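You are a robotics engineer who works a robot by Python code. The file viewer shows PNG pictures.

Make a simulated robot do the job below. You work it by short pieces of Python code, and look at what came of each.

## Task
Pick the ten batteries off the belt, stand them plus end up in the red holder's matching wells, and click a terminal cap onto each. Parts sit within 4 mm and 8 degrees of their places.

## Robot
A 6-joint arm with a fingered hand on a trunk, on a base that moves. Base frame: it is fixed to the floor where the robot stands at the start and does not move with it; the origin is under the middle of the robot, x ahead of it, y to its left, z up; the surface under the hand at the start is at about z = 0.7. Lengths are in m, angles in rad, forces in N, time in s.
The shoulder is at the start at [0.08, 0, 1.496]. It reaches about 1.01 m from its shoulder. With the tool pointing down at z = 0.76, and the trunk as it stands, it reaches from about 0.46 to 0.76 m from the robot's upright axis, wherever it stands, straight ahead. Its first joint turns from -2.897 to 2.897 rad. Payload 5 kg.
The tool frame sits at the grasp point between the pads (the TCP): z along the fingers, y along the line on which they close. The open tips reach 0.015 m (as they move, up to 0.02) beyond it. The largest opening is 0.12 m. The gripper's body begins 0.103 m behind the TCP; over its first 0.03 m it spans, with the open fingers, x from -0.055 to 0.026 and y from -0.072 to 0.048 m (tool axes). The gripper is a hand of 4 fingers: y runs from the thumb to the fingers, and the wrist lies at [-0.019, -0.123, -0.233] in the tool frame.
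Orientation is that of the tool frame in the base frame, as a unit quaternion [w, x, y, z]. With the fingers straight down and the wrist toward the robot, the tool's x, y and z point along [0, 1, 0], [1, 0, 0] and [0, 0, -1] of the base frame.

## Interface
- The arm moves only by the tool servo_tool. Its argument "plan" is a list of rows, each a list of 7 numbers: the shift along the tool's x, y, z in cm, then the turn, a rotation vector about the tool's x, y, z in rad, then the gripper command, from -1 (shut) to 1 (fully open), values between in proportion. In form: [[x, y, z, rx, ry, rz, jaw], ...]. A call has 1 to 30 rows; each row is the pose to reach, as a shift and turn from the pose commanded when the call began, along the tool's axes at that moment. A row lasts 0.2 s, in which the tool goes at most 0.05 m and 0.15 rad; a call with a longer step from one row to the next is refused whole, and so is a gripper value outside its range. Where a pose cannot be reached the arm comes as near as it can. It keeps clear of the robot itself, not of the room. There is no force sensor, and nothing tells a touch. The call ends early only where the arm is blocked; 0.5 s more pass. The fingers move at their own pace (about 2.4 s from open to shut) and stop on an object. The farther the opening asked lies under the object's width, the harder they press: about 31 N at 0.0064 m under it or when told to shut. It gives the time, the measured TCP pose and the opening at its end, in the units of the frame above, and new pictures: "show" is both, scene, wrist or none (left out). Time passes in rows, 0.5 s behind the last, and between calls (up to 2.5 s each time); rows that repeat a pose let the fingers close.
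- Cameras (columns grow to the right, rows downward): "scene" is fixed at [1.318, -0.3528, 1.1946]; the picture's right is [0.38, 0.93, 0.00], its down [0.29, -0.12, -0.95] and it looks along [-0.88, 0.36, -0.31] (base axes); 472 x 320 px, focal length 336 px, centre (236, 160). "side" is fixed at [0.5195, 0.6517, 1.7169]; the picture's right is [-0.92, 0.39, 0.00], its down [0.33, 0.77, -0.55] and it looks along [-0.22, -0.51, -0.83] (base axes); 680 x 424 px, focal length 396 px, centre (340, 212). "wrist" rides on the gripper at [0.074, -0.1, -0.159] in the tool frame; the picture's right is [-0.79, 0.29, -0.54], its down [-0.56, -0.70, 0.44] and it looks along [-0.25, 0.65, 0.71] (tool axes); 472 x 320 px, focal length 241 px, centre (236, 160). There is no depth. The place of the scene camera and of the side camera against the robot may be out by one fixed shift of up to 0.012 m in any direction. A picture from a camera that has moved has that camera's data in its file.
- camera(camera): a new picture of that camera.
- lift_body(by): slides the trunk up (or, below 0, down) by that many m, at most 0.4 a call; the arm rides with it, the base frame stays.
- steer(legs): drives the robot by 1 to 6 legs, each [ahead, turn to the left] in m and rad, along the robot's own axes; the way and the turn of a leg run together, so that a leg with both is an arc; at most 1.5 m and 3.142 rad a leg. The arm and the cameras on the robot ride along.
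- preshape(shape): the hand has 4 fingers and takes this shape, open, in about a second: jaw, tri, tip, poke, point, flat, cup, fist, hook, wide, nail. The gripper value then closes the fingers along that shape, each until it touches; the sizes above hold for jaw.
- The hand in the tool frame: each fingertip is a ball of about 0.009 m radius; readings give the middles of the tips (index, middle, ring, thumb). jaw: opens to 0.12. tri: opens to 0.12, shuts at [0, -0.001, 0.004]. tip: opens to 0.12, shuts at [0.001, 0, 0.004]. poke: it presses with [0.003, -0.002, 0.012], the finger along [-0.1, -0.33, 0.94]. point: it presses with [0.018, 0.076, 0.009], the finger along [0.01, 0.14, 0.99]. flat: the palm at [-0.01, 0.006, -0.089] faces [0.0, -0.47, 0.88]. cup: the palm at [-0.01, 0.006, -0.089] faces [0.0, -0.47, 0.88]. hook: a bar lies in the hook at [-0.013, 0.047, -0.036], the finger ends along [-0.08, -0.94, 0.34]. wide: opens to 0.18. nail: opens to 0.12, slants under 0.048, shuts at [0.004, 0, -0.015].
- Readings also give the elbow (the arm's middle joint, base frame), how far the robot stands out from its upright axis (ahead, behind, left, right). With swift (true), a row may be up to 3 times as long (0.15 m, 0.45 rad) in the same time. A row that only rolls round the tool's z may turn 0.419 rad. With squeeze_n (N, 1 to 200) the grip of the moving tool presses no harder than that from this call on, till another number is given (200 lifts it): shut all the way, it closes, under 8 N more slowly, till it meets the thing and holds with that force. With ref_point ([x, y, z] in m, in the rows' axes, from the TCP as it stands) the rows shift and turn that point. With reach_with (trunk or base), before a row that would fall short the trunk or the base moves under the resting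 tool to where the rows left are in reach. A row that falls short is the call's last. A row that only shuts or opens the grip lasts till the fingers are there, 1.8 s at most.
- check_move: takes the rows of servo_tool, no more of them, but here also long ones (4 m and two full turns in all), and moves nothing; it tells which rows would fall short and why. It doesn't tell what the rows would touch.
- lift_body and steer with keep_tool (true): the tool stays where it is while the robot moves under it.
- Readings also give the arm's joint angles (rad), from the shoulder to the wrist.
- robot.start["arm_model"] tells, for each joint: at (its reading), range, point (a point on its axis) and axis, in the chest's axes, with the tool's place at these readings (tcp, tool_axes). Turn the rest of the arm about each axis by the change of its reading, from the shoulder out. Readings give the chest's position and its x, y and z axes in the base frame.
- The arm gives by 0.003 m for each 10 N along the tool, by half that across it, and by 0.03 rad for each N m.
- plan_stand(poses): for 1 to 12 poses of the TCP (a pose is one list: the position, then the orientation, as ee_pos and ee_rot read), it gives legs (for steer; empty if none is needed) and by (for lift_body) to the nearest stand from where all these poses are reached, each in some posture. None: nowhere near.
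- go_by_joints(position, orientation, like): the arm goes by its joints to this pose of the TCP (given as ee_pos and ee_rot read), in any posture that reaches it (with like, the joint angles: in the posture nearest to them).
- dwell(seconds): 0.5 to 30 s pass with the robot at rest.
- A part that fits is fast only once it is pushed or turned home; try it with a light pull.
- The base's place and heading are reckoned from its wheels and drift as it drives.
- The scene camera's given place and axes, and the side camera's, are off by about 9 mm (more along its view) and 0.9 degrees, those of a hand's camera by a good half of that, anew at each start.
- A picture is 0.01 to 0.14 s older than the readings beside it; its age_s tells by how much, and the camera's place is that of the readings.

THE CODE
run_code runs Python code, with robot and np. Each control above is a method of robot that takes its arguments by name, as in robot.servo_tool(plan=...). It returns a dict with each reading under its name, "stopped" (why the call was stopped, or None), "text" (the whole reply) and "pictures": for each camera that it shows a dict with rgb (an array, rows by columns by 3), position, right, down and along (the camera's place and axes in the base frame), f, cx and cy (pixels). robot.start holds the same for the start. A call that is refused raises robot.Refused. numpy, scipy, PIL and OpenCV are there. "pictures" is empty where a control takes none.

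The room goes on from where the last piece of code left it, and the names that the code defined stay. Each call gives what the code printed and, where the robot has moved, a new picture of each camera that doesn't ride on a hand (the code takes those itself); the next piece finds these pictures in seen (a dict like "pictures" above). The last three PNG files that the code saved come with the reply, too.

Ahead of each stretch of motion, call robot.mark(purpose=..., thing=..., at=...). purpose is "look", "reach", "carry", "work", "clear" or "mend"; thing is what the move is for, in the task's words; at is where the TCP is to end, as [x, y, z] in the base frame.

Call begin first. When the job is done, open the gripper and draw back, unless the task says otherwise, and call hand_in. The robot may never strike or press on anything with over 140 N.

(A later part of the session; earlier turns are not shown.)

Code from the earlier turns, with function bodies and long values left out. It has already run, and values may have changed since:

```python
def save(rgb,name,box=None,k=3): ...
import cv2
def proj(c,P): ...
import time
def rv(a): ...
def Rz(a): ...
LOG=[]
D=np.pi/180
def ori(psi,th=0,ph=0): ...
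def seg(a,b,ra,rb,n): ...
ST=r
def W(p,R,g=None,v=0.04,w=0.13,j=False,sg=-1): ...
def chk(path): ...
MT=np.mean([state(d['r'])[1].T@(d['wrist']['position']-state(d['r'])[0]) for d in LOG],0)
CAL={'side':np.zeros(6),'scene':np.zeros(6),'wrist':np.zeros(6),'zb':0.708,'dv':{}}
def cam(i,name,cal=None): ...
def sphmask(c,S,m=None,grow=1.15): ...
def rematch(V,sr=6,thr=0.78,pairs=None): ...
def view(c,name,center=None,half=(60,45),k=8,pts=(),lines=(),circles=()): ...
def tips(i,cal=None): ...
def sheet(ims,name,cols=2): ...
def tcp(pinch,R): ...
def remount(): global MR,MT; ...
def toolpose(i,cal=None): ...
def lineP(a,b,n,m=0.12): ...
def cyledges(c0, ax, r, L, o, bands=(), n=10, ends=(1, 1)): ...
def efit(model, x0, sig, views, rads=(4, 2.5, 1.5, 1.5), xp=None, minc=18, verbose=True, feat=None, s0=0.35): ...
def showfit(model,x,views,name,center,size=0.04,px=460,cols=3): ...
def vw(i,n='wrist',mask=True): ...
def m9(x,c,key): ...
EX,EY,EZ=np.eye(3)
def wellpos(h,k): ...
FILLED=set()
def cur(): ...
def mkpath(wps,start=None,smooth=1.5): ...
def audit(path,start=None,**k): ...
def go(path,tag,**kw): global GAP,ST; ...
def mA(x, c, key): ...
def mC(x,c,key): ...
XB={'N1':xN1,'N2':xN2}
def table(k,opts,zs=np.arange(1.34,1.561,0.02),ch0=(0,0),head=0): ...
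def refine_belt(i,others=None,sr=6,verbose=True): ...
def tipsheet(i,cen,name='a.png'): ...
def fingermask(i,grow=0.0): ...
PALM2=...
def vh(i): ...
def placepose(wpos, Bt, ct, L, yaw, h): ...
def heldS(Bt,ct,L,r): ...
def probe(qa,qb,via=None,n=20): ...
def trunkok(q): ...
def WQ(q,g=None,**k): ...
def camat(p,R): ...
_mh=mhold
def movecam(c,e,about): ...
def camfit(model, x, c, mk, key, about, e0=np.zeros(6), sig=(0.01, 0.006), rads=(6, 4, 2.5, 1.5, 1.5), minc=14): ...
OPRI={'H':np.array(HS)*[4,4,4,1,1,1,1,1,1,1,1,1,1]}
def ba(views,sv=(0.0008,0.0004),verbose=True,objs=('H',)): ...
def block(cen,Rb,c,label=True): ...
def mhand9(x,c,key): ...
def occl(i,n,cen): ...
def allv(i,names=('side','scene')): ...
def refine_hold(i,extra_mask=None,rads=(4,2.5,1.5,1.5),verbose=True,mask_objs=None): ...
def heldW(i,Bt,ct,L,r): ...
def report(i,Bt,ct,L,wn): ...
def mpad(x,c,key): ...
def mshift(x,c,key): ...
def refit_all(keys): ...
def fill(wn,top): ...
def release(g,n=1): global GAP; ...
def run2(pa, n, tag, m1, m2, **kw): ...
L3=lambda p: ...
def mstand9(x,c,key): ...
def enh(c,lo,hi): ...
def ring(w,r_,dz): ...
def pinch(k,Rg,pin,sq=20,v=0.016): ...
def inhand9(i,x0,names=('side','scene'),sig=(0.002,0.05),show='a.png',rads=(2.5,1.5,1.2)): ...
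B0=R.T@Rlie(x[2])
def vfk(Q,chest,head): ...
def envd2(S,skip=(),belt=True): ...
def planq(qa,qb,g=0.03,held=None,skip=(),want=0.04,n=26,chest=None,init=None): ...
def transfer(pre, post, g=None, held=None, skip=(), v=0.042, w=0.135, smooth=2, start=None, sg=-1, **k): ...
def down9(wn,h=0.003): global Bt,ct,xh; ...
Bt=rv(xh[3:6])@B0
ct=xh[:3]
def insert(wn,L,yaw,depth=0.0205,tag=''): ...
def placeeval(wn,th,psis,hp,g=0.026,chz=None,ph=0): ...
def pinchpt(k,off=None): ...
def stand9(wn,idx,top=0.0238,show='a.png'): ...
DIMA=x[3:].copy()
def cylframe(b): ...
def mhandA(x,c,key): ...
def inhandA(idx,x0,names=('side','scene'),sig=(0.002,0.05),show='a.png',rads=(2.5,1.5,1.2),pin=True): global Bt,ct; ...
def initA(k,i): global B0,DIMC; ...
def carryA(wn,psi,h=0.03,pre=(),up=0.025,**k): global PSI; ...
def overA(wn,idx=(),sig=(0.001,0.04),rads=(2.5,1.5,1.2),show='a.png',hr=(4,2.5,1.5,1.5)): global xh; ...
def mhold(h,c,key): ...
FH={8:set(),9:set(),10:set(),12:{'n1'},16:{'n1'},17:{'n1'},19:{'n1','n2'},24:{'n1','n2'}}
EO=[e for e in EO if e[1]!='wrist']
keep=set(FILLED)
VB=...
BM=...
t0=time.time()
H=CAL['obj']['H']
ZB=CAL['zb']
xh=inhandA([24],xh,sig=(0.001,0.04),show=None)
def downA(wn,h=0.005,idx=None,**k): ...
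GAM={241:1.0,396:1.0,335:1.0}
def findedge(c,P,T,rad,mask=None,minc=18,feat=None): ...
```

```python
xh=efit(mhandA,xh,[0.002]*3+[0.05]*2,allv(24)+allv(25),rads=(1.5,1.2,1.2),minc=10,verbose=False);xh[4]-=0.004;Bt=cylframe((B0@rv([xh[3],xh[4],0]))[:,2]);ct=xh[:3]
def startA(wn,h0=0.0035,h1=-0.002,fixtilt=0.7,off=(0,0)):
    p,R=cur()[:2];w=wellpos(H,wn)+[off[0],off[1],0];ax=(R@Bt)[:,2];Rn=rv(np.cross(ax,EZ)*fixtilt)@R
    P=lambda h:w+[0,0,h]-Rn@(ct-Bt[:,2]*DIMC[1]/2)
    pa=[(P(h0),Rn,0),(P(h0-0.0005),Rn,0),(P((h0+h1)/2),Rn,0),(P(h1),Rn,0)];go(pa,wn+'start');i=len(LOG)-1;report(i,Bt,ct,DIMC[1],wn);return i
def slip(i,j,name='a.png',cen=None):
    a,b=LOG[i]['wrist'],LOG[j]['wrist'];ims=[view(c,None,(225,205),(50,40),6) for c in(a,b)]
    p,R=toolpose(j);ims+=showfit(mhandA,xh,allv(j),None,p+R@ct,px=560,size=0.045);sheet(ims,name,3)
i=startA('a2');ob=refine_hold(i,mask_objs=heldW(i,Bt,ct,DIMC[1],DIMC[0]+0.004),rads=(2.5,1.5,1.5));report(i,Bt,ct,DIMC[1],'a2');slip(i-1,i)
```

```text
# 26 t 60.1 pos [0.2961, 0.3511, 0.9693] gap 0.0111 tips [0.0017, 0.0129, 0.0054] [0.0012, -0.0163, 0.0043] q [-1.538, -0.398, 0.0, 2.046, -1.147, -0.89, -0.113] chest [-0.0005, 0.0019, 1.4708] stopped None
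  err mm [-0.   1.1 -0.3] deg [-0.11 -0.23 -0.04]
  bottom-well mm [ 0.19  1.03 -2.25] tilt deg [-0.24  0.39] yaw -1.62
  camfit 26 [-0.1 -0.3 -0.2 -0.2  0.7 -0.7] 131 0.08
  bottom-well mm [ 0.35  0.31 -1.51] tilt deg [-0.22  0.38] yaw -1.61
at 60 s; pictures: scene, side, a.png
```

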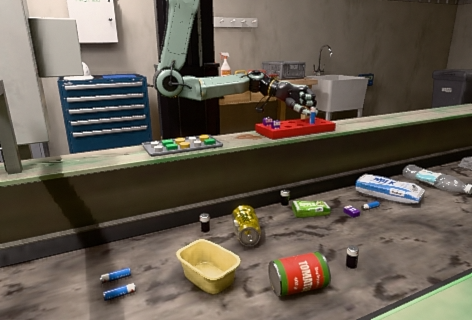

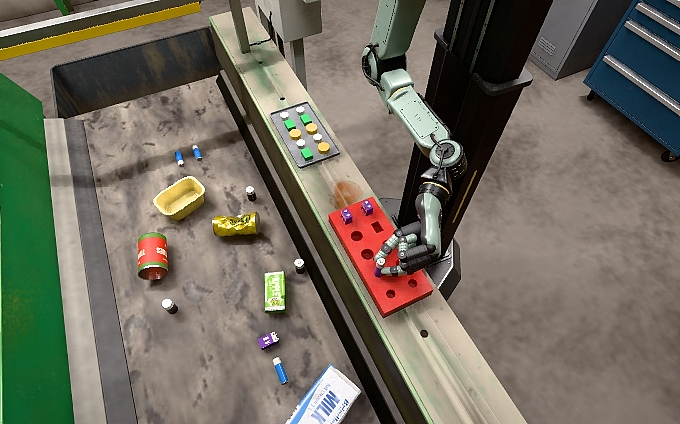

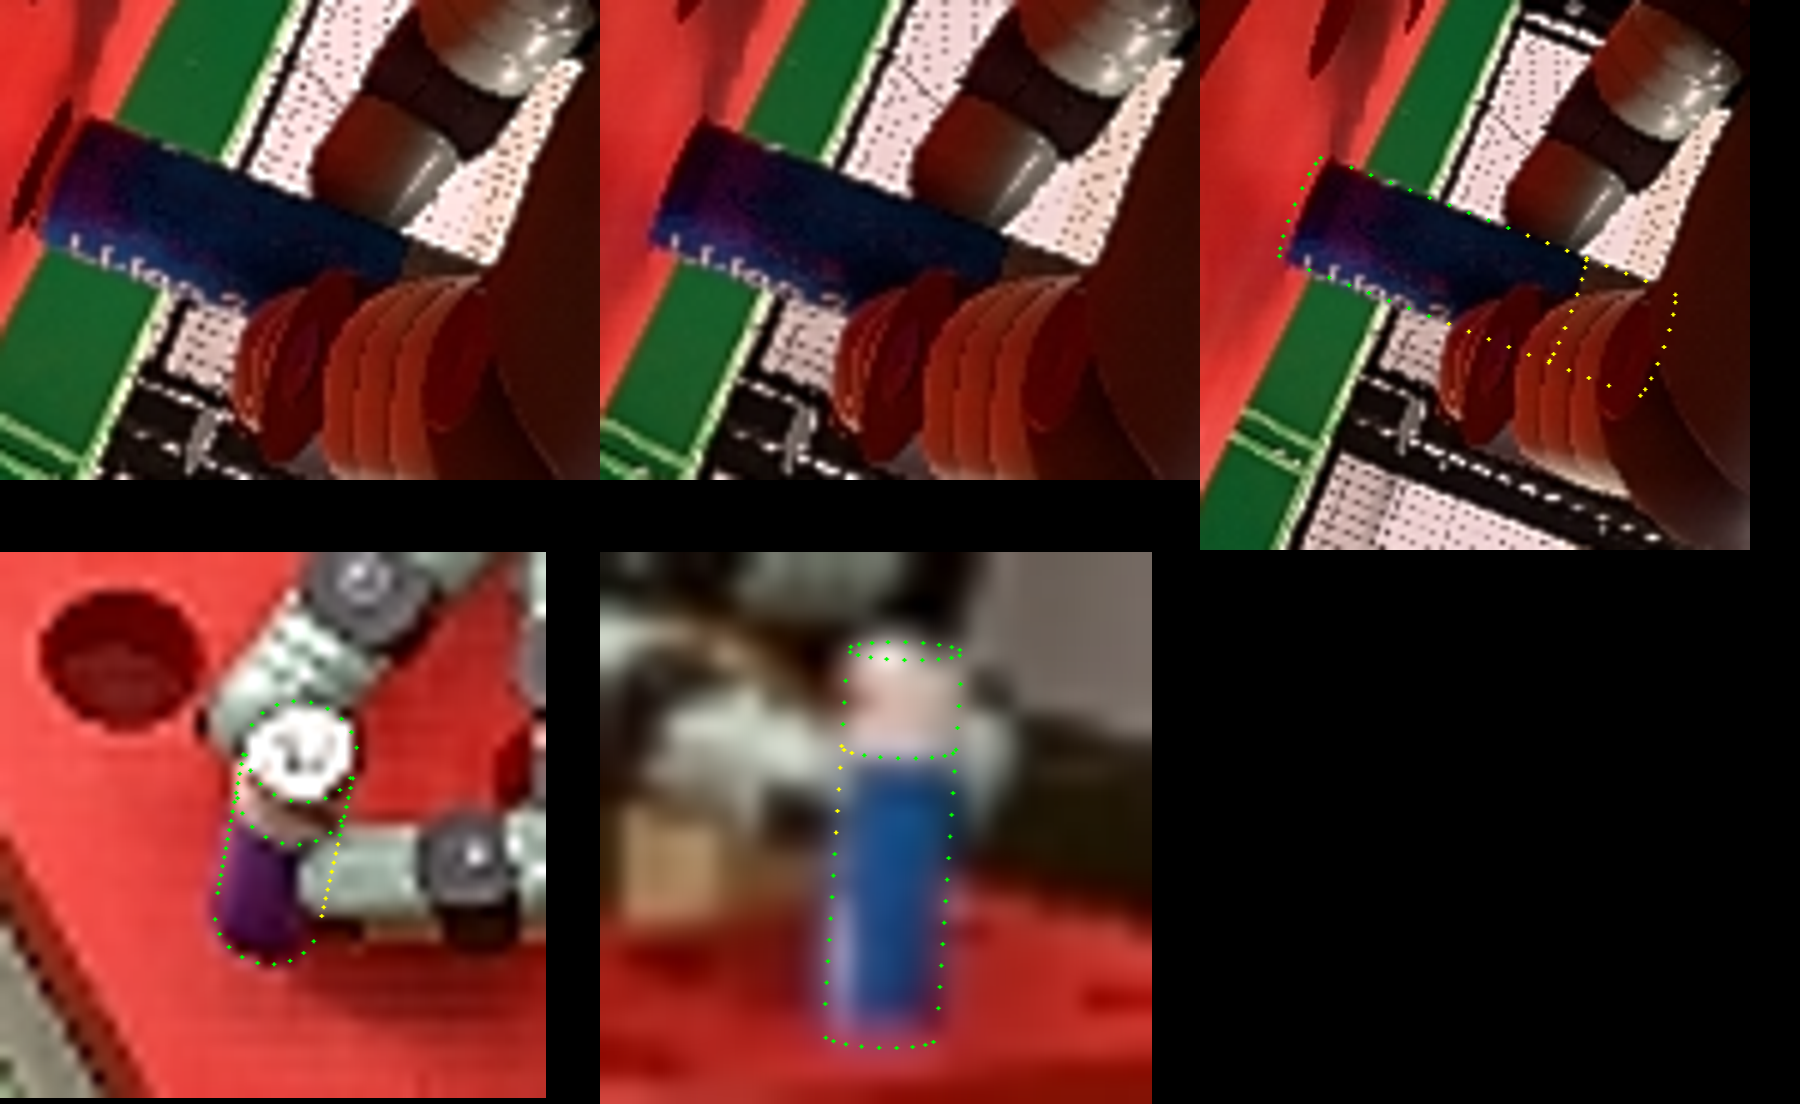

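```python
def finishA(wn,depth):
    pp,Rp=placepose(wellpos(H,wn),Bt,ct,DIMC[1],PSI,-depth);p,R=cur()[:2];ax=(R@Bt)[:,2];Rn=rv(np.cross(ax,EZ)*0.7)@R;pe=wellpos(H,wn)-[0,0,depth]-Rn@(ct-Bt[:,2]*DIMC[1]/2)
    pa=mkpath([W(pe,Rn,v=0.007)],smooth=1);go(pa,wn+'in');i=len(LOG)-1;report(i,Bt,ct,DIMC[1],wn);return i
i=finishA('a2',0.019);slip(i-1,i);fill('a2',0.044)
table('A4',[(3,t) for t in(0,5,10,15,20)],zs=np.array([1.46,1.471,1.49]))
placeeval('a4',-80,(70,85,95,105),0.018);placeeval('a4',-85,(70,85,95),0.018)
```

```text
# 27 t 61.1 pos [0.2953, 0.3505, 0.953] gap 0.0111 tips [0.0017, 0.0129, 0.0054] [0.0012, -0.0163, 0.0043] q [-1.534, -0.398, 0.0, 1.998, -1.176, -0.867, -0.054] chest [-0.0005, 0.002, 1.4708] stopped None
  err mm [ 0.2  0.2 -0.1] deg [-0.05  0.3  -0.01]
  bottom-well mm [ -0.     0.17 -19.15] tilt deg [0.24 0.14] yaw -1.62
A4 (3, 0) ('A4', np.float64(0.011)) 1.46:c28,q6=0.76,q5=-0.6,q7=1.1 | 1.47:c35,q6=0.71,q5=-0.7,q7=1.1 | 1.49:c51,q6=0.57,q5=-0.8,q7=1.4
A4 (3, 5) ('A4', np.float64(0.011)) 1.46:c21,q6=0.71,q5=-0.5,q7=1.1 | 1.47:c27,q6=0.66,q5=-0.6,q7=1.1 | 1.49:c41,q6=0.56,q5=-0.7,q7=1.2
A4 (3, 10) ('A4', np.float64(0.011)) 1.46:c10,q6=0.65,q5=-0.5,q7=1.0 | 1.47:c18,q6=0.60,q5=-0.5,q7=1.0 | 1.49:c32,q6=0.51,q5=-0.6,q7=1.2
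A4 (3, 15) ('A4', np.float64(0.011)) 1.47:c7,q6=0.53,q5=-0.4,q7=1.0 | 1.49:c22,q6=0.44,q5=-0.5,q7=1.1
A4 (3, 20) ('A4', np.float64(0.011)) 1.49:c14,q6=0.36,q5=-0.3,q7=1.0
a4 -80 70 holder 0.009 ledge 0.037 bat_a2 0.016 ([-1.67, -0.03, 1.56, -1.44, -1.36, 0.12], 'lim', 0.64, 'trunk', 0.62, 'arm', 0.131) ('lim', 0.61, 'trunk', 0.62)
a4 -80 85 holder 0.009 ledge 0.037 bat_a2 0.013 ([-1.63, -0.19, 1.72, -1.44, -1.07, 0.08], 'lim', 0.85, 'trunk', 0.58, 'arm', 0.127) ('lim', 0.61, 'trunk', 0.58)
a4 -80 95 holder 0.009 ledge 0.037 bat_a2 0.012 ([-1.56, -0.29, 1.8, -1.44, -0.82, 0.06], 'lim', 0.77, 'trunk', 0.51, 'arm', 0.112) ('lim', 0.52, 'trunk', 0.51)
a4 -80 105 holder 0.009 ledge 0.021 bat_a2 0.01 ([-1.43, -0.37, 1.86, -1.44, -0.52, 0.04], 'lim', 0.71, 'trunk', 0.38, 'arm', 0.092) ('lim', 0.46, 'trunk', 0.38)
a4 -85 70 holder 0.007 ledge 0.028 bat_a2 0.016 ([-1.68, -0.02, 1.48, -1.52, -1.38, 0.15], 'lim', 0.63, 'trunk', 0.63, 'arm', 0.129) ('lim', 0.61, 'trunk', 0.63)
a4 -85 85 holder 0.006 ledge 0.028 bat_a2 0.013 ([-1.65, -0.18, 1.65, -1.55, -1.08, 0.14], 'lim', 0.92, 'trunk', 0.6, 'arm', 0.118) ('lim', 0.66, 'trunk', 0.6)
a4 -85 95 holder 0.005 ledge 0.028 bat_a2 0.012 ([-1.58, -0.28, 1.73, -1.59, -0.84, 0.16], 'lim', 0.84, 'trunk', 0.53, 'arm', 0.103) ('lim', 0.58, 'trunk', 0.53)
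at 61 s; pictures: scene, side, a.png
```

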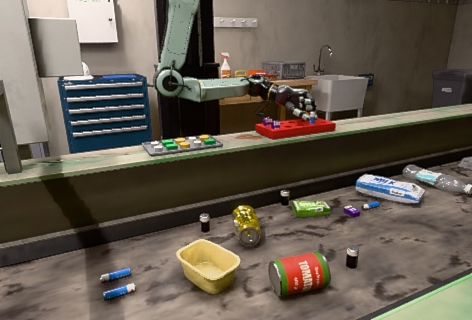

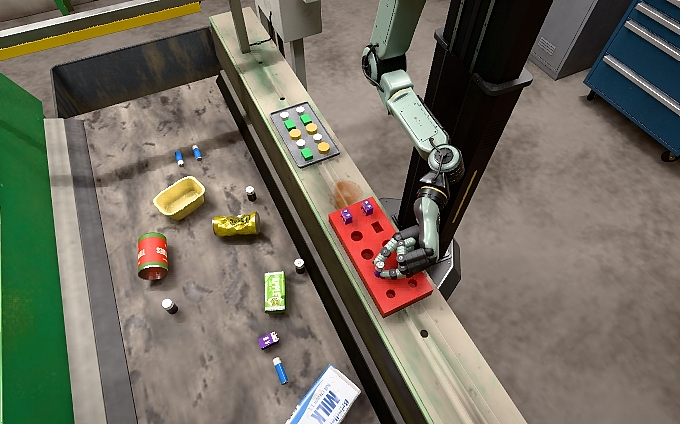

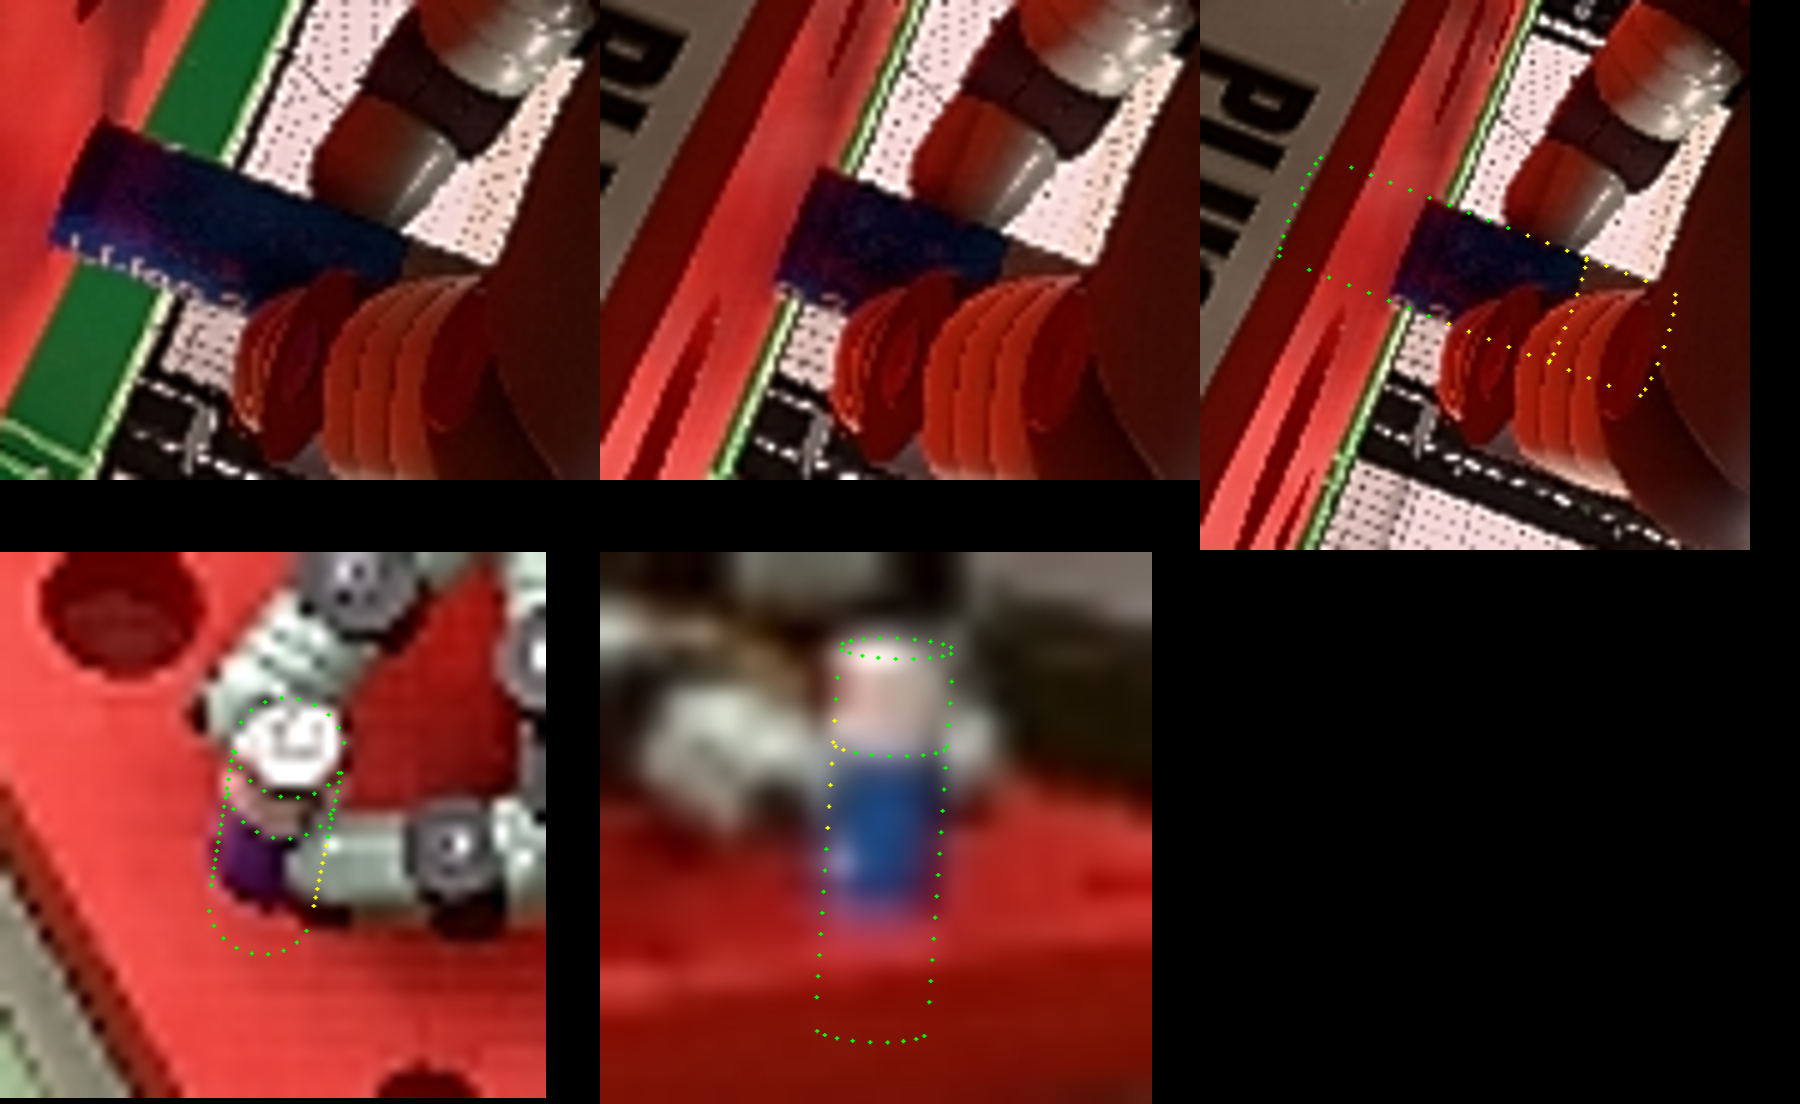

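```python
def mstandA(x,c,key):
    ax=rv([x[3],x[4],0])@EZ;P,T,K=cyledges(np.array(x[:3])-ax*DIMS[1],ax,DIMS[0],DIMS[1],c['position'],bands=(DIMS[2],),n=16);return P,T,K&(P[:,2]>H[2]+0.002)
def standA(wn,idx,top=None,show='a.png',dims=None):
    global DIMS
    DIMS=dims if dims is not None else DIMA if wn[0]=='a' else DIMCC;top=top or(0.042 if wn[0]=='a' else 0.0275)
    w=wellpos(H,wn);vs=sum([[vh(i),vw(i,'side'),vw(i,'scene')] for i in idx],[])
    xs=efit(mstandA,[w[0],w[1],w[2]+top,0,0],[0.0012,0.0012,0.002,0.03,0.03],vs,rads=(3,2,1.5,1.2),minc=10,verbose=False);print(wn,'top-well mm',((xs[:3]-w)*1000).round(1),'tilt',(xs[3:5]/D).round(1))
    if show: showfit(mstandA,xs,vs,show,w+[0,0,top/2],px=400)
    return xs
def leave(thing,g,up,wn):
    p,R,ch,q=cur();pa=release(g)+mkpath([W(p+[0,0,up],R,v=0.028)],smooth=1);audit(pa,skip=('bat_'+wn,));assert chk(pa)
    robot.mark(purpose='clear',thing=thing,at=L3(pa[-1][0]));go(pa,wn+'out');i=len(LOG)-1;refine_hold(i);return i
def reach(k,thing,Rg,pin,g,hover=0.04,up=0.05,minc=0.012,post=None,**kw):
    pg=tcp(pin,Rg);pb=transfer([],post or[W(pg+[0,0,hover+up],Rg),W(pg+[0,0,hover],Rg,v=0.03)],g=g,skip=(k,),**kw);Q,wst=audit(pb,skip=(k,));ok=chk(pb)
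    if not ok or min([v[0] for v in wst.values()])<minc: print('NOT RUN');return pb
    robot.mark(purpose='reach',thing=thing,at=L3(pg));go(pb,k+'a');i=len(LOG)-1;refine_belt(i,VB)
def lookat(k,extra=(),name='b.png'):
    i=len(LOG)-1;m,sg={'A':(mA,[0.002,0.002,0.05]+[1e-6]*3),'C':(mC,[0.002,0.002]+[1e-6]*3),'N':(m9,[0.002,0.002,0.05]+[1e-6]*3)}[k[0]]
    vs=[vh(i),vw(0,'side'),vw(0,'scene')]+list(extra);x=efit(m,XB[k],sg,vs,rads=(2.5,1.5,1.5));print(XB[k]);XB[k]=x
    t=tips(i);P,T,K=m(x,cam(i,'wrist'),i);view(cam(i,'wrist'),name,None,k=2,pts=P[K],circles=[(a,0.009) for a in t])
i=leave('blue cell',0.028,0.055,'a2');standA('a2',[i])
Rg=ori(XB['A4'][2]/D+90+1,7,-1.5);reach('A4','blue cell',Rg,pinchpt('A4',0.012),0.034);lookat('A4')
```

```text
rows 4 q end [-1.53 -0.4   2.16 -1.06 -0.93 -0.24] lim margin [1.33 0.75 0.4  1.69 1.07 2.76] min|q6| 0.86 max dq [0.   0.   0.08 0.06 0.04 0.09]
  close: {('hand', 'holder'): (0.012, 0)}
  check: every row is in reach
# 28 t 63.4 pos [0.2951, 0.3503, 1.0089] gap 0.0264 tips [0.0012, 0.023, 0.0048] [0.0, -0.0251, 0.0034] q [-1.531, -0.396, 0.0, 2.161, -1.056, -0.937, -0.246] chest [-0.0005, 0.002, 1.4708] stopped None
  err mm [-0.1  0.3  0.7] deg [-0.05 -0.    0.03]
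  camfit 28 [-0.1 -1.  -0.7 -0.6  0.3 -0.3] 186 0.1
a2 top-well mm [-1.1  0.3 40.7] tilt [-0.2 -0.4]
rows 19 q end [-0.74  0.35  0.98 -0.47 -0.78  0.96] lim margin [1.34 0.77 0.41 1.76 0.98 2.04] min|q6| 0.78 max dq [0.07 0.06 0.11 0.07 0.09 0.09]
  close: {('hand', 'bat_a2'): (0.028, 0), ('arm', 'bat_n1'): (0.028, 18), ('arm', 'bat_n2'): (0.031, 18)}
  check: every row is in reach
# 29 t 67.7 pos [0.5739, 0.3903, 0.7557] gap 0.0309 tips [0.0003, 0.0247, 0.0048] [-0.0001, -0.0272, 0.0042] q [-0.742, 0.347, 0.0, 0.981, -0.48, -0.771, 0.976] chest [-0.0004, 0.002, 1.4708] stopped None
  err mm [ 0.5  0.5 -0.6] deg [ 0.04 -0.36 -0.01]
  belt refine 29 330 [-0.85 -0.59 -0.4  -0.24 -1.21  0.45]
fit [ 0.5729  0.4029 -1.526   0.0088  0.0612  0.0459] 
 +- [0.0001 0.0001 0.0059 0.     0.     0.    ] 
 n,med [(34, 0.19), (56, 0.51), (56, 0.3)]
[ 0.572   0.4036 -1.5311  0.0088  0.0612  0.0459]
at 68 s; pictures: scene, side, a.png, b.png
```

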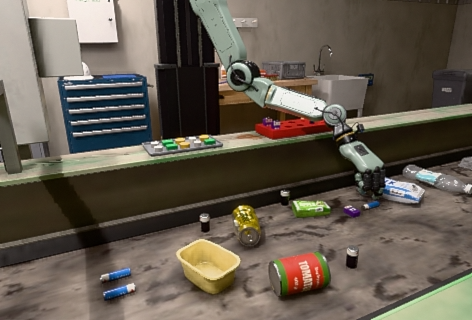

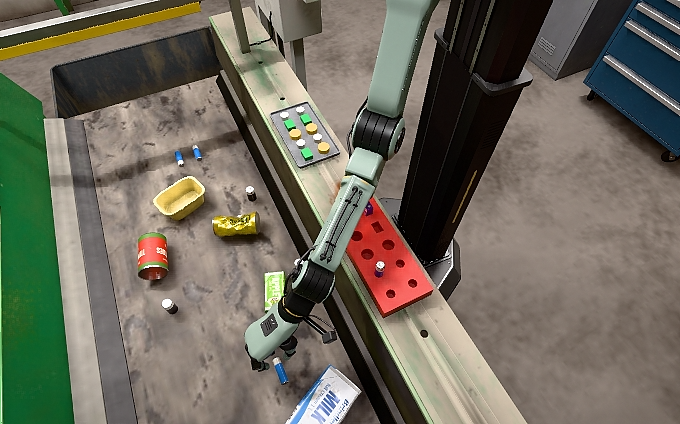

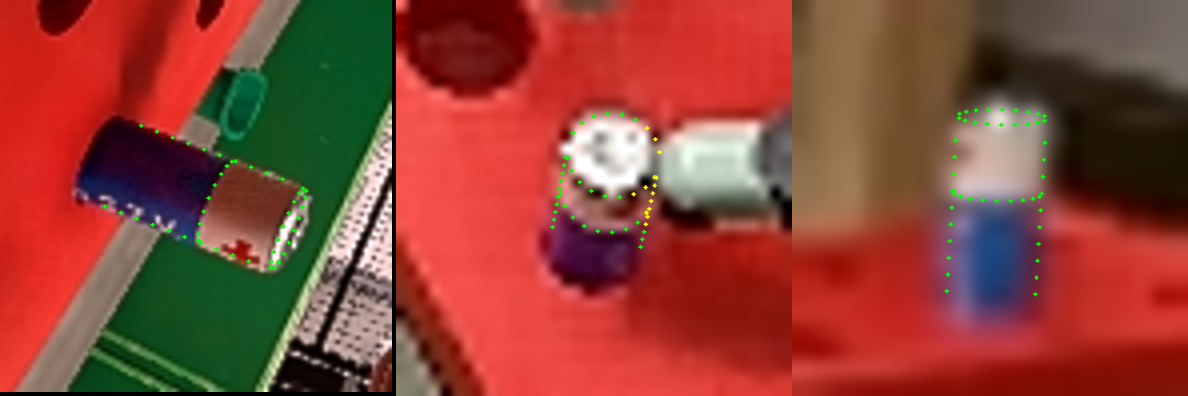

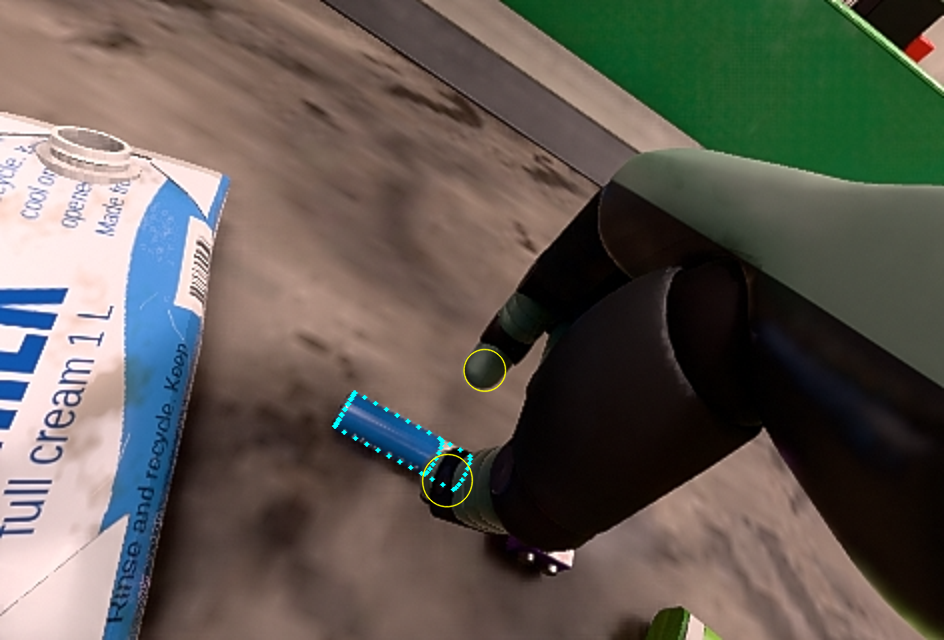

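```python
def pickA(k,Rg,off=None,sq=20):
    global xh
    i=pinch(k,Rg,pinchpt(k,off),sq=sq);refine_belt(i,VB);print('tips z',[round((t[2]-ZB)*1000,1) for t in tips(i)])
    x0=initA(k,i);xh=inhandA([i],x0,names=('side',),show='c.png',rads=(3,2,1.5,1.2));return i
def liftW(h=0.09):
    p,R=cur()[:2];return [W(p+[0,0,0.02],R,v=0.018),W(p+[0,0,h],R)]
Rg=ori(XB['A4'][2]/D+90+1,7,-1.5);i=pickA('A4',Rg,0.012)
if 0.008<ST['finger_gap']<0.02:
    pa,ok,wst=carryA('a4',86,h=0.035,pre=liftW(0.07))
    if ok and min(v[0] for k,v in wst.items() if k[1]!='N3')>0.012:
        robot.mark(purpose='carry',thing='blue cell',at=L3(wellpos(H,'a4')+[0,0,0.02]));go(pa,'A4c');overA('a4',rads=(4,2.5,1.5,1.2),sig=(0.0015,0.07))
```

```text
rows 5 q end [-0.73  0.42  0.75 -0.56 -0.62  1.08] lim margin [2.13 1.5  0.71 2.3  1.25 1.92] min|q6| 0.62 max dq [0.   0.02 0.07 0.02 0.05 0.03]
  close: {('hand', 'N3'): (0.032, 4), ('arm', 'ledge'): (0.034, 4), ('arm', 'holder'): (0.019, 4), ('arm', 'bat_n1'): (0.019, 4), ('arm', 'bat_n2'): (0.03, 2)}
  check: every row is in reach
# 30 t 70.4 pos [0.5726, 0.3914, 0.7183] gap 0.0096 tips [0.0022, 0.013, 0.0048] [-0.0011, -0.0164, 0.0032] q [-0.737, 0.422, 0.0, 0.737, -0.56, -0.62, 1.084] chest [-0.0006, 0.0019, 1.4708] stopped None
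  err mm [-0.6  1.9  0.9] deg [0.11 0.1  0.21]
  belt refine 30 279 [-0.34  0.07 -0.23 -0.16 -0.61 -0.26]
tips z [np.float64(13.4), np.float64(13.9)]
  wrist only [ 0.0094  0.0001  0.0119 -0.0511  0.0332]
fit [ 0.0095 -0.0008  0.0102 -0.0741  0.0234] 
 +- [0.0002 0.0003 0.0006 0.0214 0.0114] 
 n,med [(25, 0.22), (57, 0.82)]
  pinch in cell frame mm [-1.   4.3 10. ] axis [-0.9804  0.0026 -0.1971]
rows 21 q end [-1.64 -0.21  1.92 -1.32 -1.09 -0.12] lim margin [1.22 0.94 0.6  1.54 0.83 1.95] min|q6| 0.62 max dq [0.06 0.04 0.15 0.07 0.1  0.08]
  close: {('hand', 'holder'): (0.033, 20), ('hand', 'N3'): (0.033, 0), ('hand', 'bat_a2'): (0.033, 20), ('arm', 'holder'): (0.021, 0), ('arm', 'bat_n1'): (0.02, 0), ('arm', 'bat_n2'): (0.03, 1)}
  check: every row is in reach
# 31 t 75.0 pos [0.2919, 0.4029, 1.0059] gap 0.0092 tips [0.0022, 0.013, 0.0048] [-0.0008, -0.0161, 0.0028] q [-1.639, -0.206, 0.0, 1.908, -1.323, -1.091, -0.115] chest [-0.0005, 0.002, 1.4708] stopped None
  err mm [-0.3  0.9 -0.9] deg [-0.12 -0.15 -0.1 ]
  bottom-well mm [-0.11  0.83 34.12] tilt deg [-0.14  0.13] yaw -7.59
  camfit 31 [ 0.3  0.1  0.9 -0.6  0.2 -0.5] 126 0.11
  sd [0.5506 0.5642 0.9369 0.0759 0.0765 0.0431]
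  wrist only [ 0.0108 -0.001   0.0094 -0.0315  0.0896]
fit [ 0.0108 -0.0011  0.0096  0.0073  0.07  ] 
 +- [0.0001 0.0001 0.0002 0.0069 0.0061] 
 n,med [(35, 0.36), (55, 0.39), (47, 0.33)]
  pinch in cell frame mm [-1.   4.6 10.6] axis [-0.992   0.0492 -0.1166]
  bottom-well mm [-3.08 -0.69 33.65] tilt deg [4.82 2.17] yaw -7.42
at 75 s; pictures: scene, side, c.png, a.png, b.png
```

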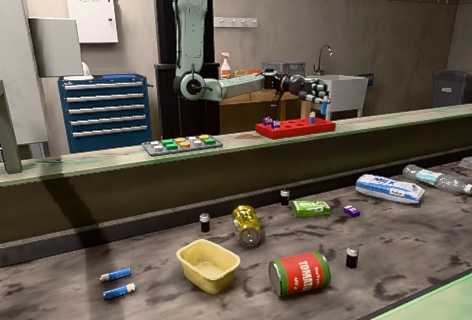

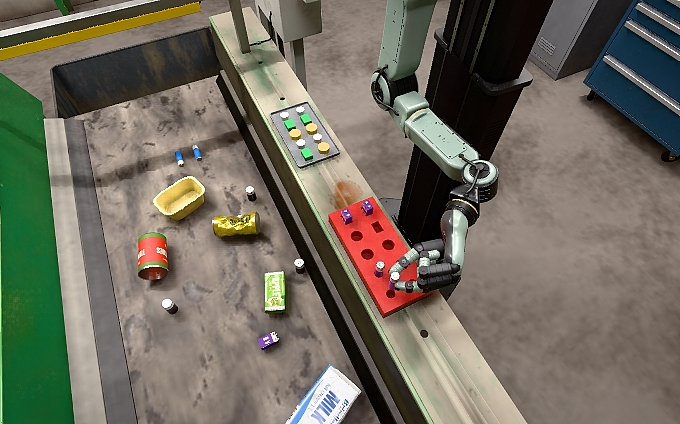

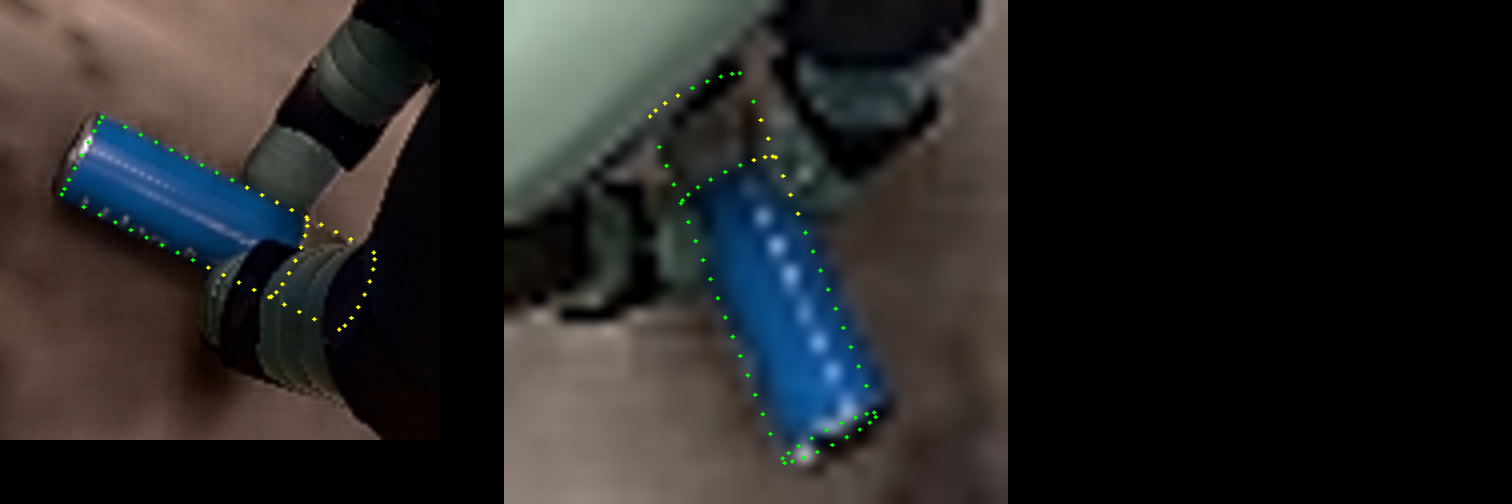

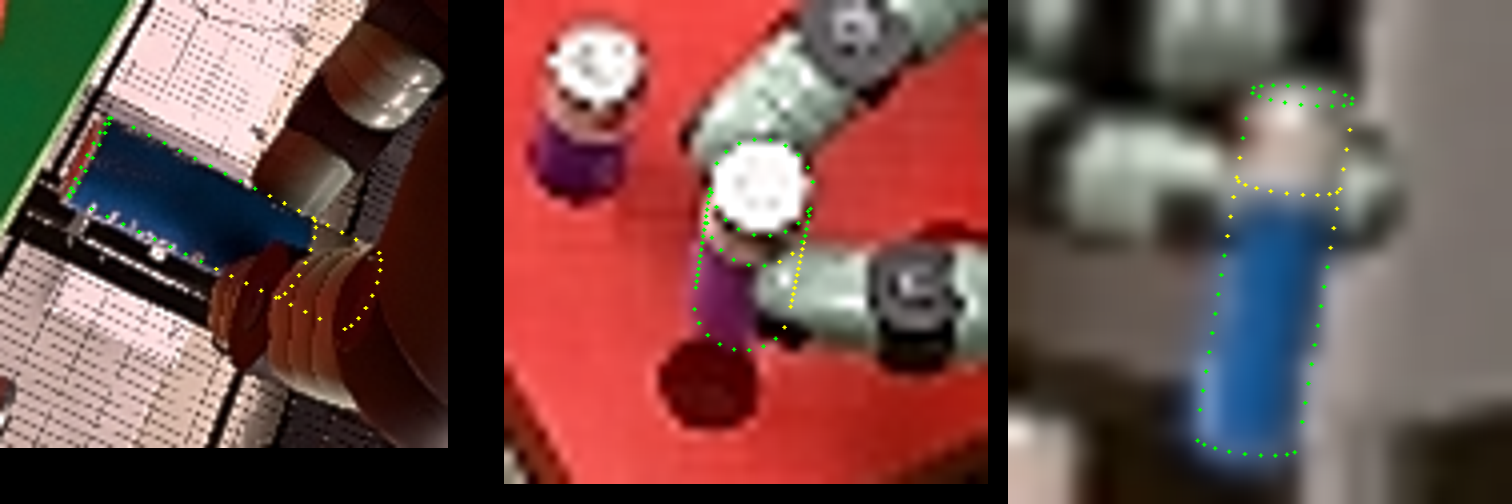

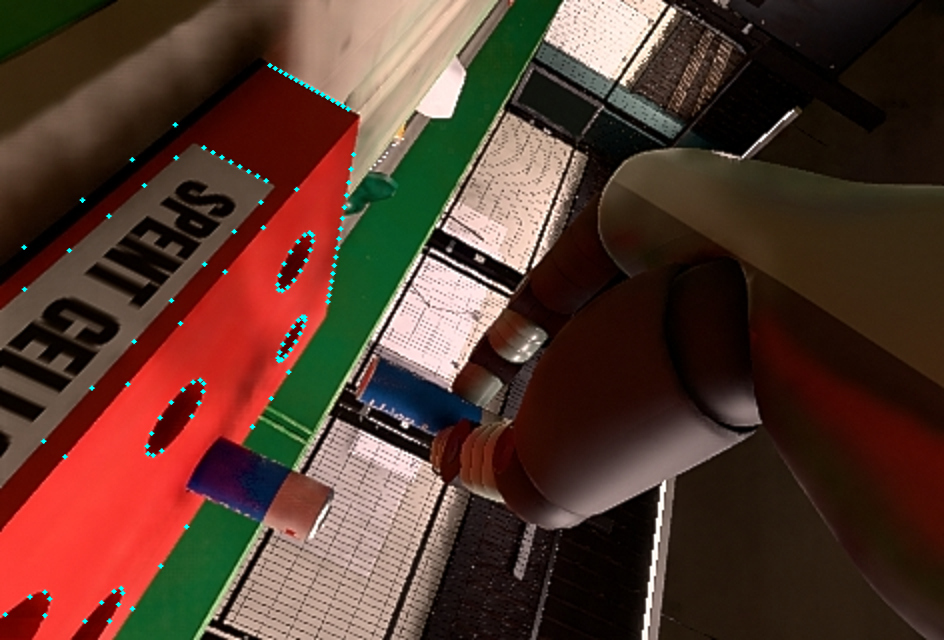

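```python
e=downA('a4',h=0.0055)
```

```text
rows 4 q end [-1.66 -0.21  1.76 -1.51 -1.07  0.1 ] lim margin [1.21 0.94 0.68 1.35 0.92 2.9 ] min|q6| 1.07 max dq [0.01 0.01 0.07 0.1  0.01 0.11]
  close: {('hand', 'bat_a2'): (0.019, 3)}
  check: every row is in reach
# 32 t 76.1 pos [0.2928, 0.4015, 0.9772] gap 0.0093 tips [0.0022, 0.013, 0.0048] [0.0011, -0.0152, 0.0031] q [-1.656, -0.206, 0.0, 1.756, -1.51, -1.073, 0.105] chest [-0.0005, 0.002, 1.4708] stopped None
  err mm [ 0.3 -0.4 -0.7] deg [ 0.23  0.21 -0.09]
  bottom-well mm [ 0.14 -0.23  4.78] tilt deg [ 0.2  -0.24] yaw -7.58
  camfit 32 [-0.3 -0.2  1.6 -0.   0.3 -0.4] 51 0.16
  sd [0.8281 1.1705 1.0792 0.1769 0.1959 0.1046]
  wrist only [ 0.0094 -0.0006  0.009  -0.05    0.0563]
fit [ 0.0101 -0.001   0.0101  0.0271  0.0467] 
 +- [0.0001 0.0001 0.0001 0.0054 0.005 ] 
 n,med [(34, 0.63), (59, 0.34), (47, 0.44), (34, 0.65), (59, 0.62), (51, 0.28)]
  pinch in cell frame mm [-0.3  5.3  9. ] axis [-0.9949  0.0259 -0.0971]
  bottom-well mm [0.19 0.28 5.75] tilt deg [ 1.15 -1.73] yaw -7.65
at 76 s; pictures: scene, side, a.png, b.png
```

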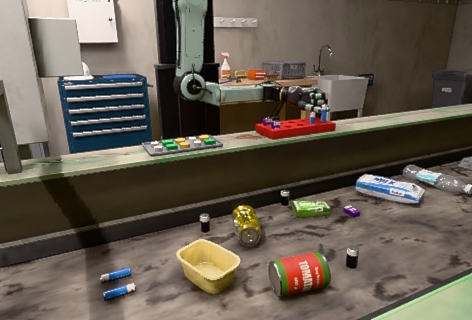

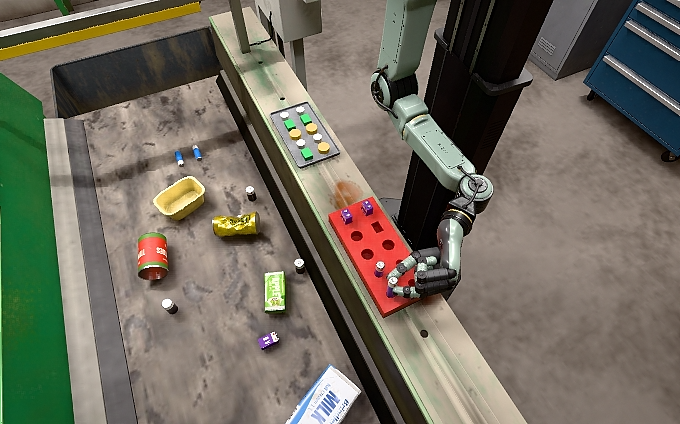

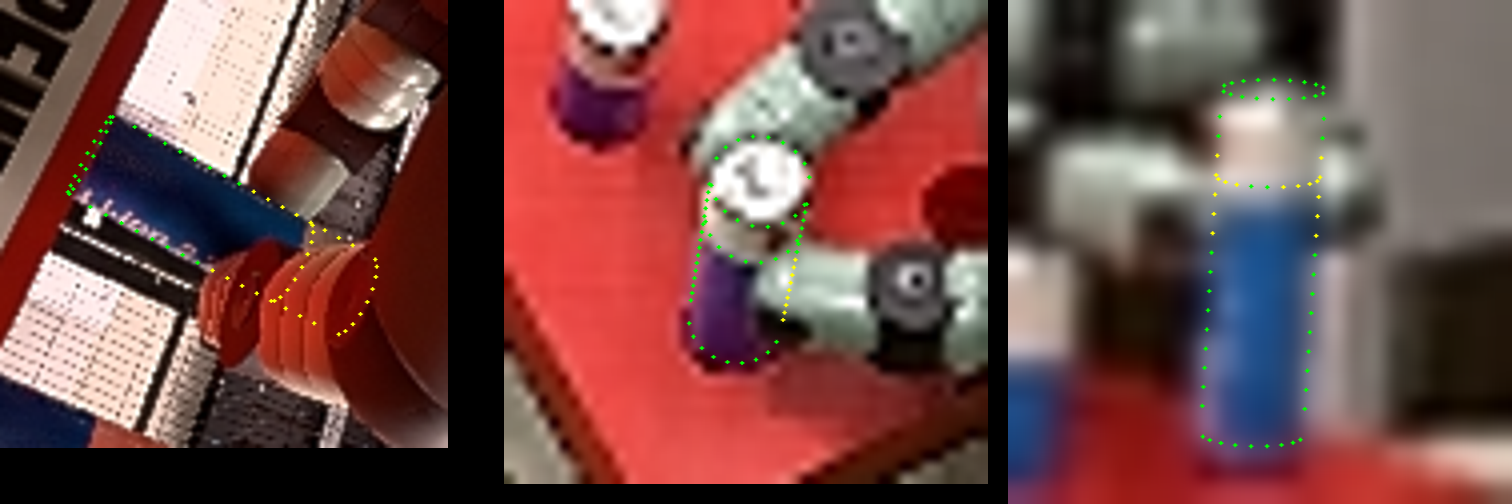

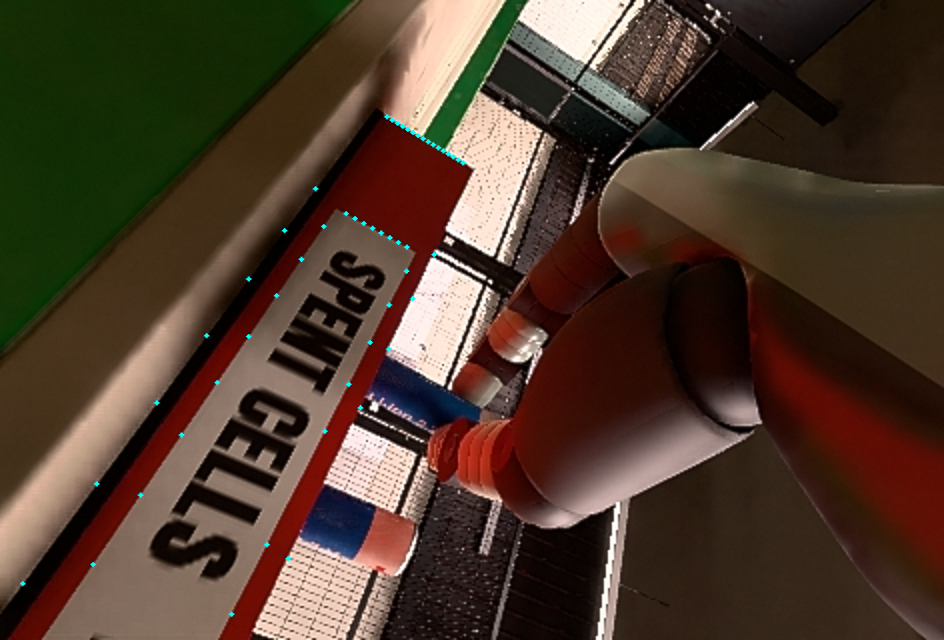

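```python
def hidden(P,o,grow=0.001):
    R=Rz(H[3]);c0=np.array([H[0],H[1],H[2]-0.015]);h=np.array([H[4],H[5],0.015])+grow;a=(P-c0)@R;d=(o-c0)@R-a
    t1=(-h-a)/d;t2=(h-a)/d;tn=np.minimum(t1,t2).max(1);tf=np.maximum(t1,t2).min(1);return (tn<tf)&(tf>0)&(tn<1)
def mhandA(x,c,key):
    p,R=toolpose(key);Bc=B0@rv([x[3],x[4],0]);ax=R@Bc[:,2];P,T,K=cyledges(p+R@x[:3]-ax*DIMC[1]/2,ax,DIMC[0],DIMC[1],c['position'],bands=(DIMC[2],),n=20)
    return P,T,K&~hidden(P,c['position'])
def fingermask(i,grow=0.0):
    c=cam(i,'wrist');p,R=toolpose(i);f=np.array(LOG[i]['r']['fingertips']);h=-f[3,1]
    S=np.array(seg(f[3]+[0.0005,0,0],[0.0,-0.024-0.42*(h-0.009),-0.055],0.0092+grow,0.0095+grow,10)+seg(f[0]+[0,0,-0.001],[0.004,0.036+0.45*(h-0.009),-0.04],0.0075+grow,0.0095+grow,6))
    m=sphmask(c,np.c_[S[:,:3]@R.T+p,S[:,3]-0.001],grow=1.0);cv2.fillPoly(m,[PALM2],255);return m
m=fingermask(32);im=LOG[32]['wrist']['rgb'].copy();cs,_=cv2.findContours(m,cv2.RETR_LIST,cv2.CHAIN_APPROX_NONE);cv2.drawContours(im,cs,-1,(0,255,0),1);save(im,'b.png',(160,130,300,280),5)
for idx in([31],[32]):
    x=inhandA(idx,np.array([0.0108,-0.0011,0.0096,0.0073,0.06]),sig=(0.001,0.03),rads=(2,1.5,1.2));report(32,Bt,ct,DIMC[1],'a4')
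xh=x
```

```text
wrist only [ 0.0102 -0.001   0.0098 -0.0424  0.0347]
fit [ 0.0109 -0.0012  0.0097  0.0174  0.0702] 
 +- [0.0001 0.0001 0.0002 0.0064 0.0053] 
 n,med [(47, 0.49), (61, 0.37), (52, 0.29)]
  pinch in cell frame mm [-0.9  4.8 10.7] axis [-0.9931  0.0493 -0.1066]
  bottom-well mm [-0.12 -0.58  5.02] tilt deg [ 0.78 -0.33] yaw -7.64
  wrist only [ 0.0123 -0.0016  0.0091  0.0324  0.0405]
fit [ 0.012  -0.0009  0.0102  0.034   0.0386] 
 +- [0.0002 0.0001 0.0002 0.008  0.0064] 
 n,med [(28, 0.26), (63, 0.41), (54, 0.29)]
  pinch in cell frame mm [-0.4  5.3 10.9] axis [-0.9958  0.0178 -0.0902]
  bottom-well mm [-0.05  0.8   3.86] tilt deg [ 1.48 -2.25] yaw -7.65
at 76 s; pictures: b.png, a.png
```

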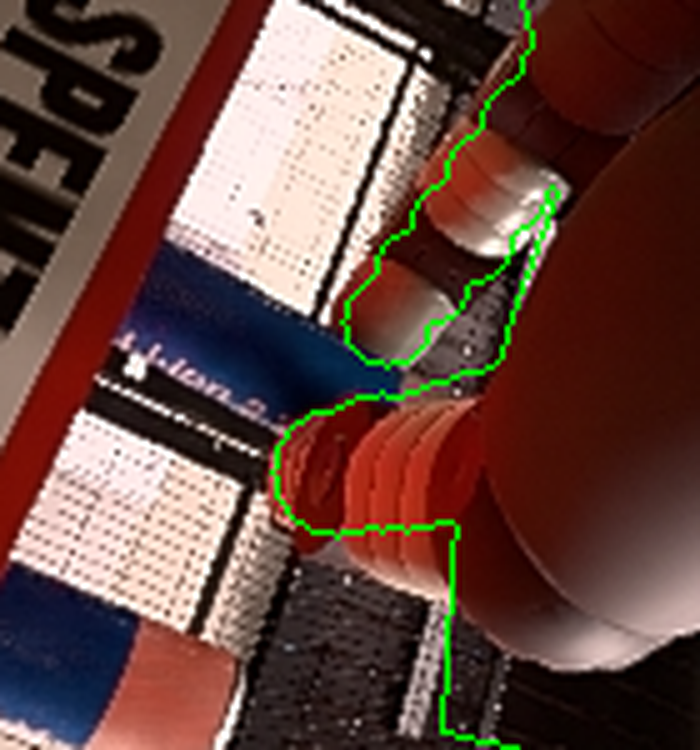

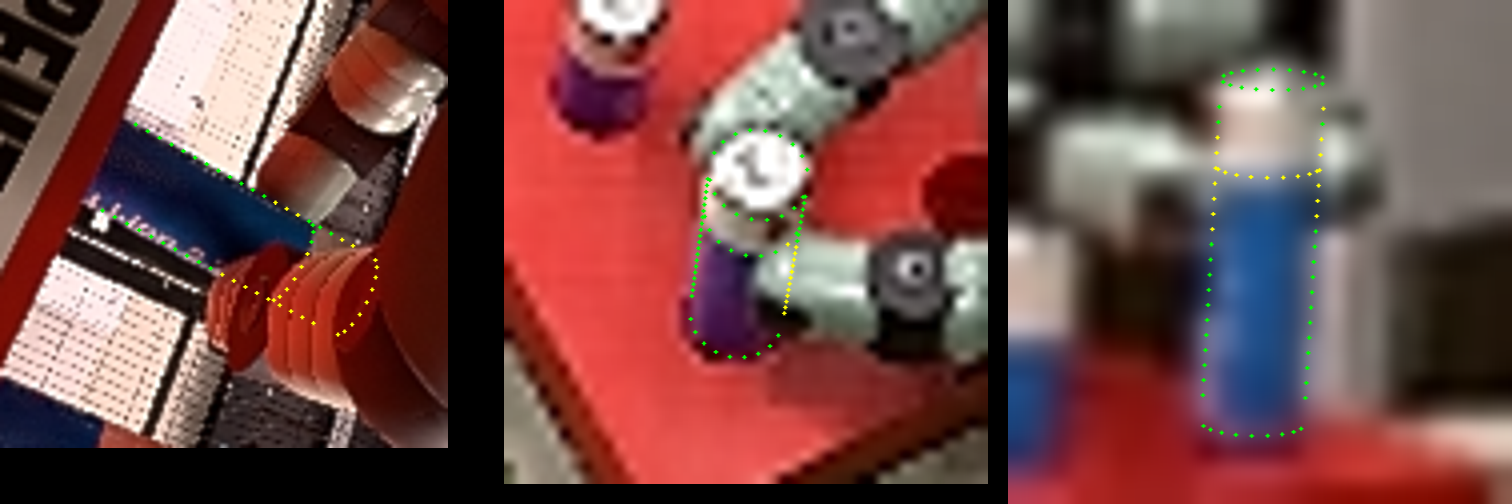

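```python
i=startA('a4',h0=0.0038,fixtilt=0.8);ob=refine_hold(i,mask_objs=heldW(i,Bt,ct,DIMC[1],DIMC[0]+0.004),rads=(2.5,1.5,1.5));report(i,Bt,ct,DIMC[1],'a4');slip(i-1,i)
```

```text
# 33 t 77.2 pos [0.292, 0.4032, 0.9713] gap 0.0093 tips [0.0022, 0.013, 0.0048] [0.0011, -0.0152, 0.0031] q [-1.658, -0.197, 0.0, 1.73, -1.515, -1.077, 0.086] chest [-0.0005, 0.002, 1.4708] stopped None
  err mm [ 0.7  1.5 -0.3] deg [-0.19  0.23  0.07]
  bottom-well mm [ 0.57  1.32 -2.28] tilt deg [ 0.54 -0.27] yaw -7.55
  camfit 33 [ 0.3 -0.1  1.1 -0.2  0.8 -0.4] 47 0.13
  bottom-well mm [ 0.69  0.5  -1.85] tilt deg [ 0.55 -0.26] yaw -7.62
at 77 s; pictures: scene, side, a.png
```

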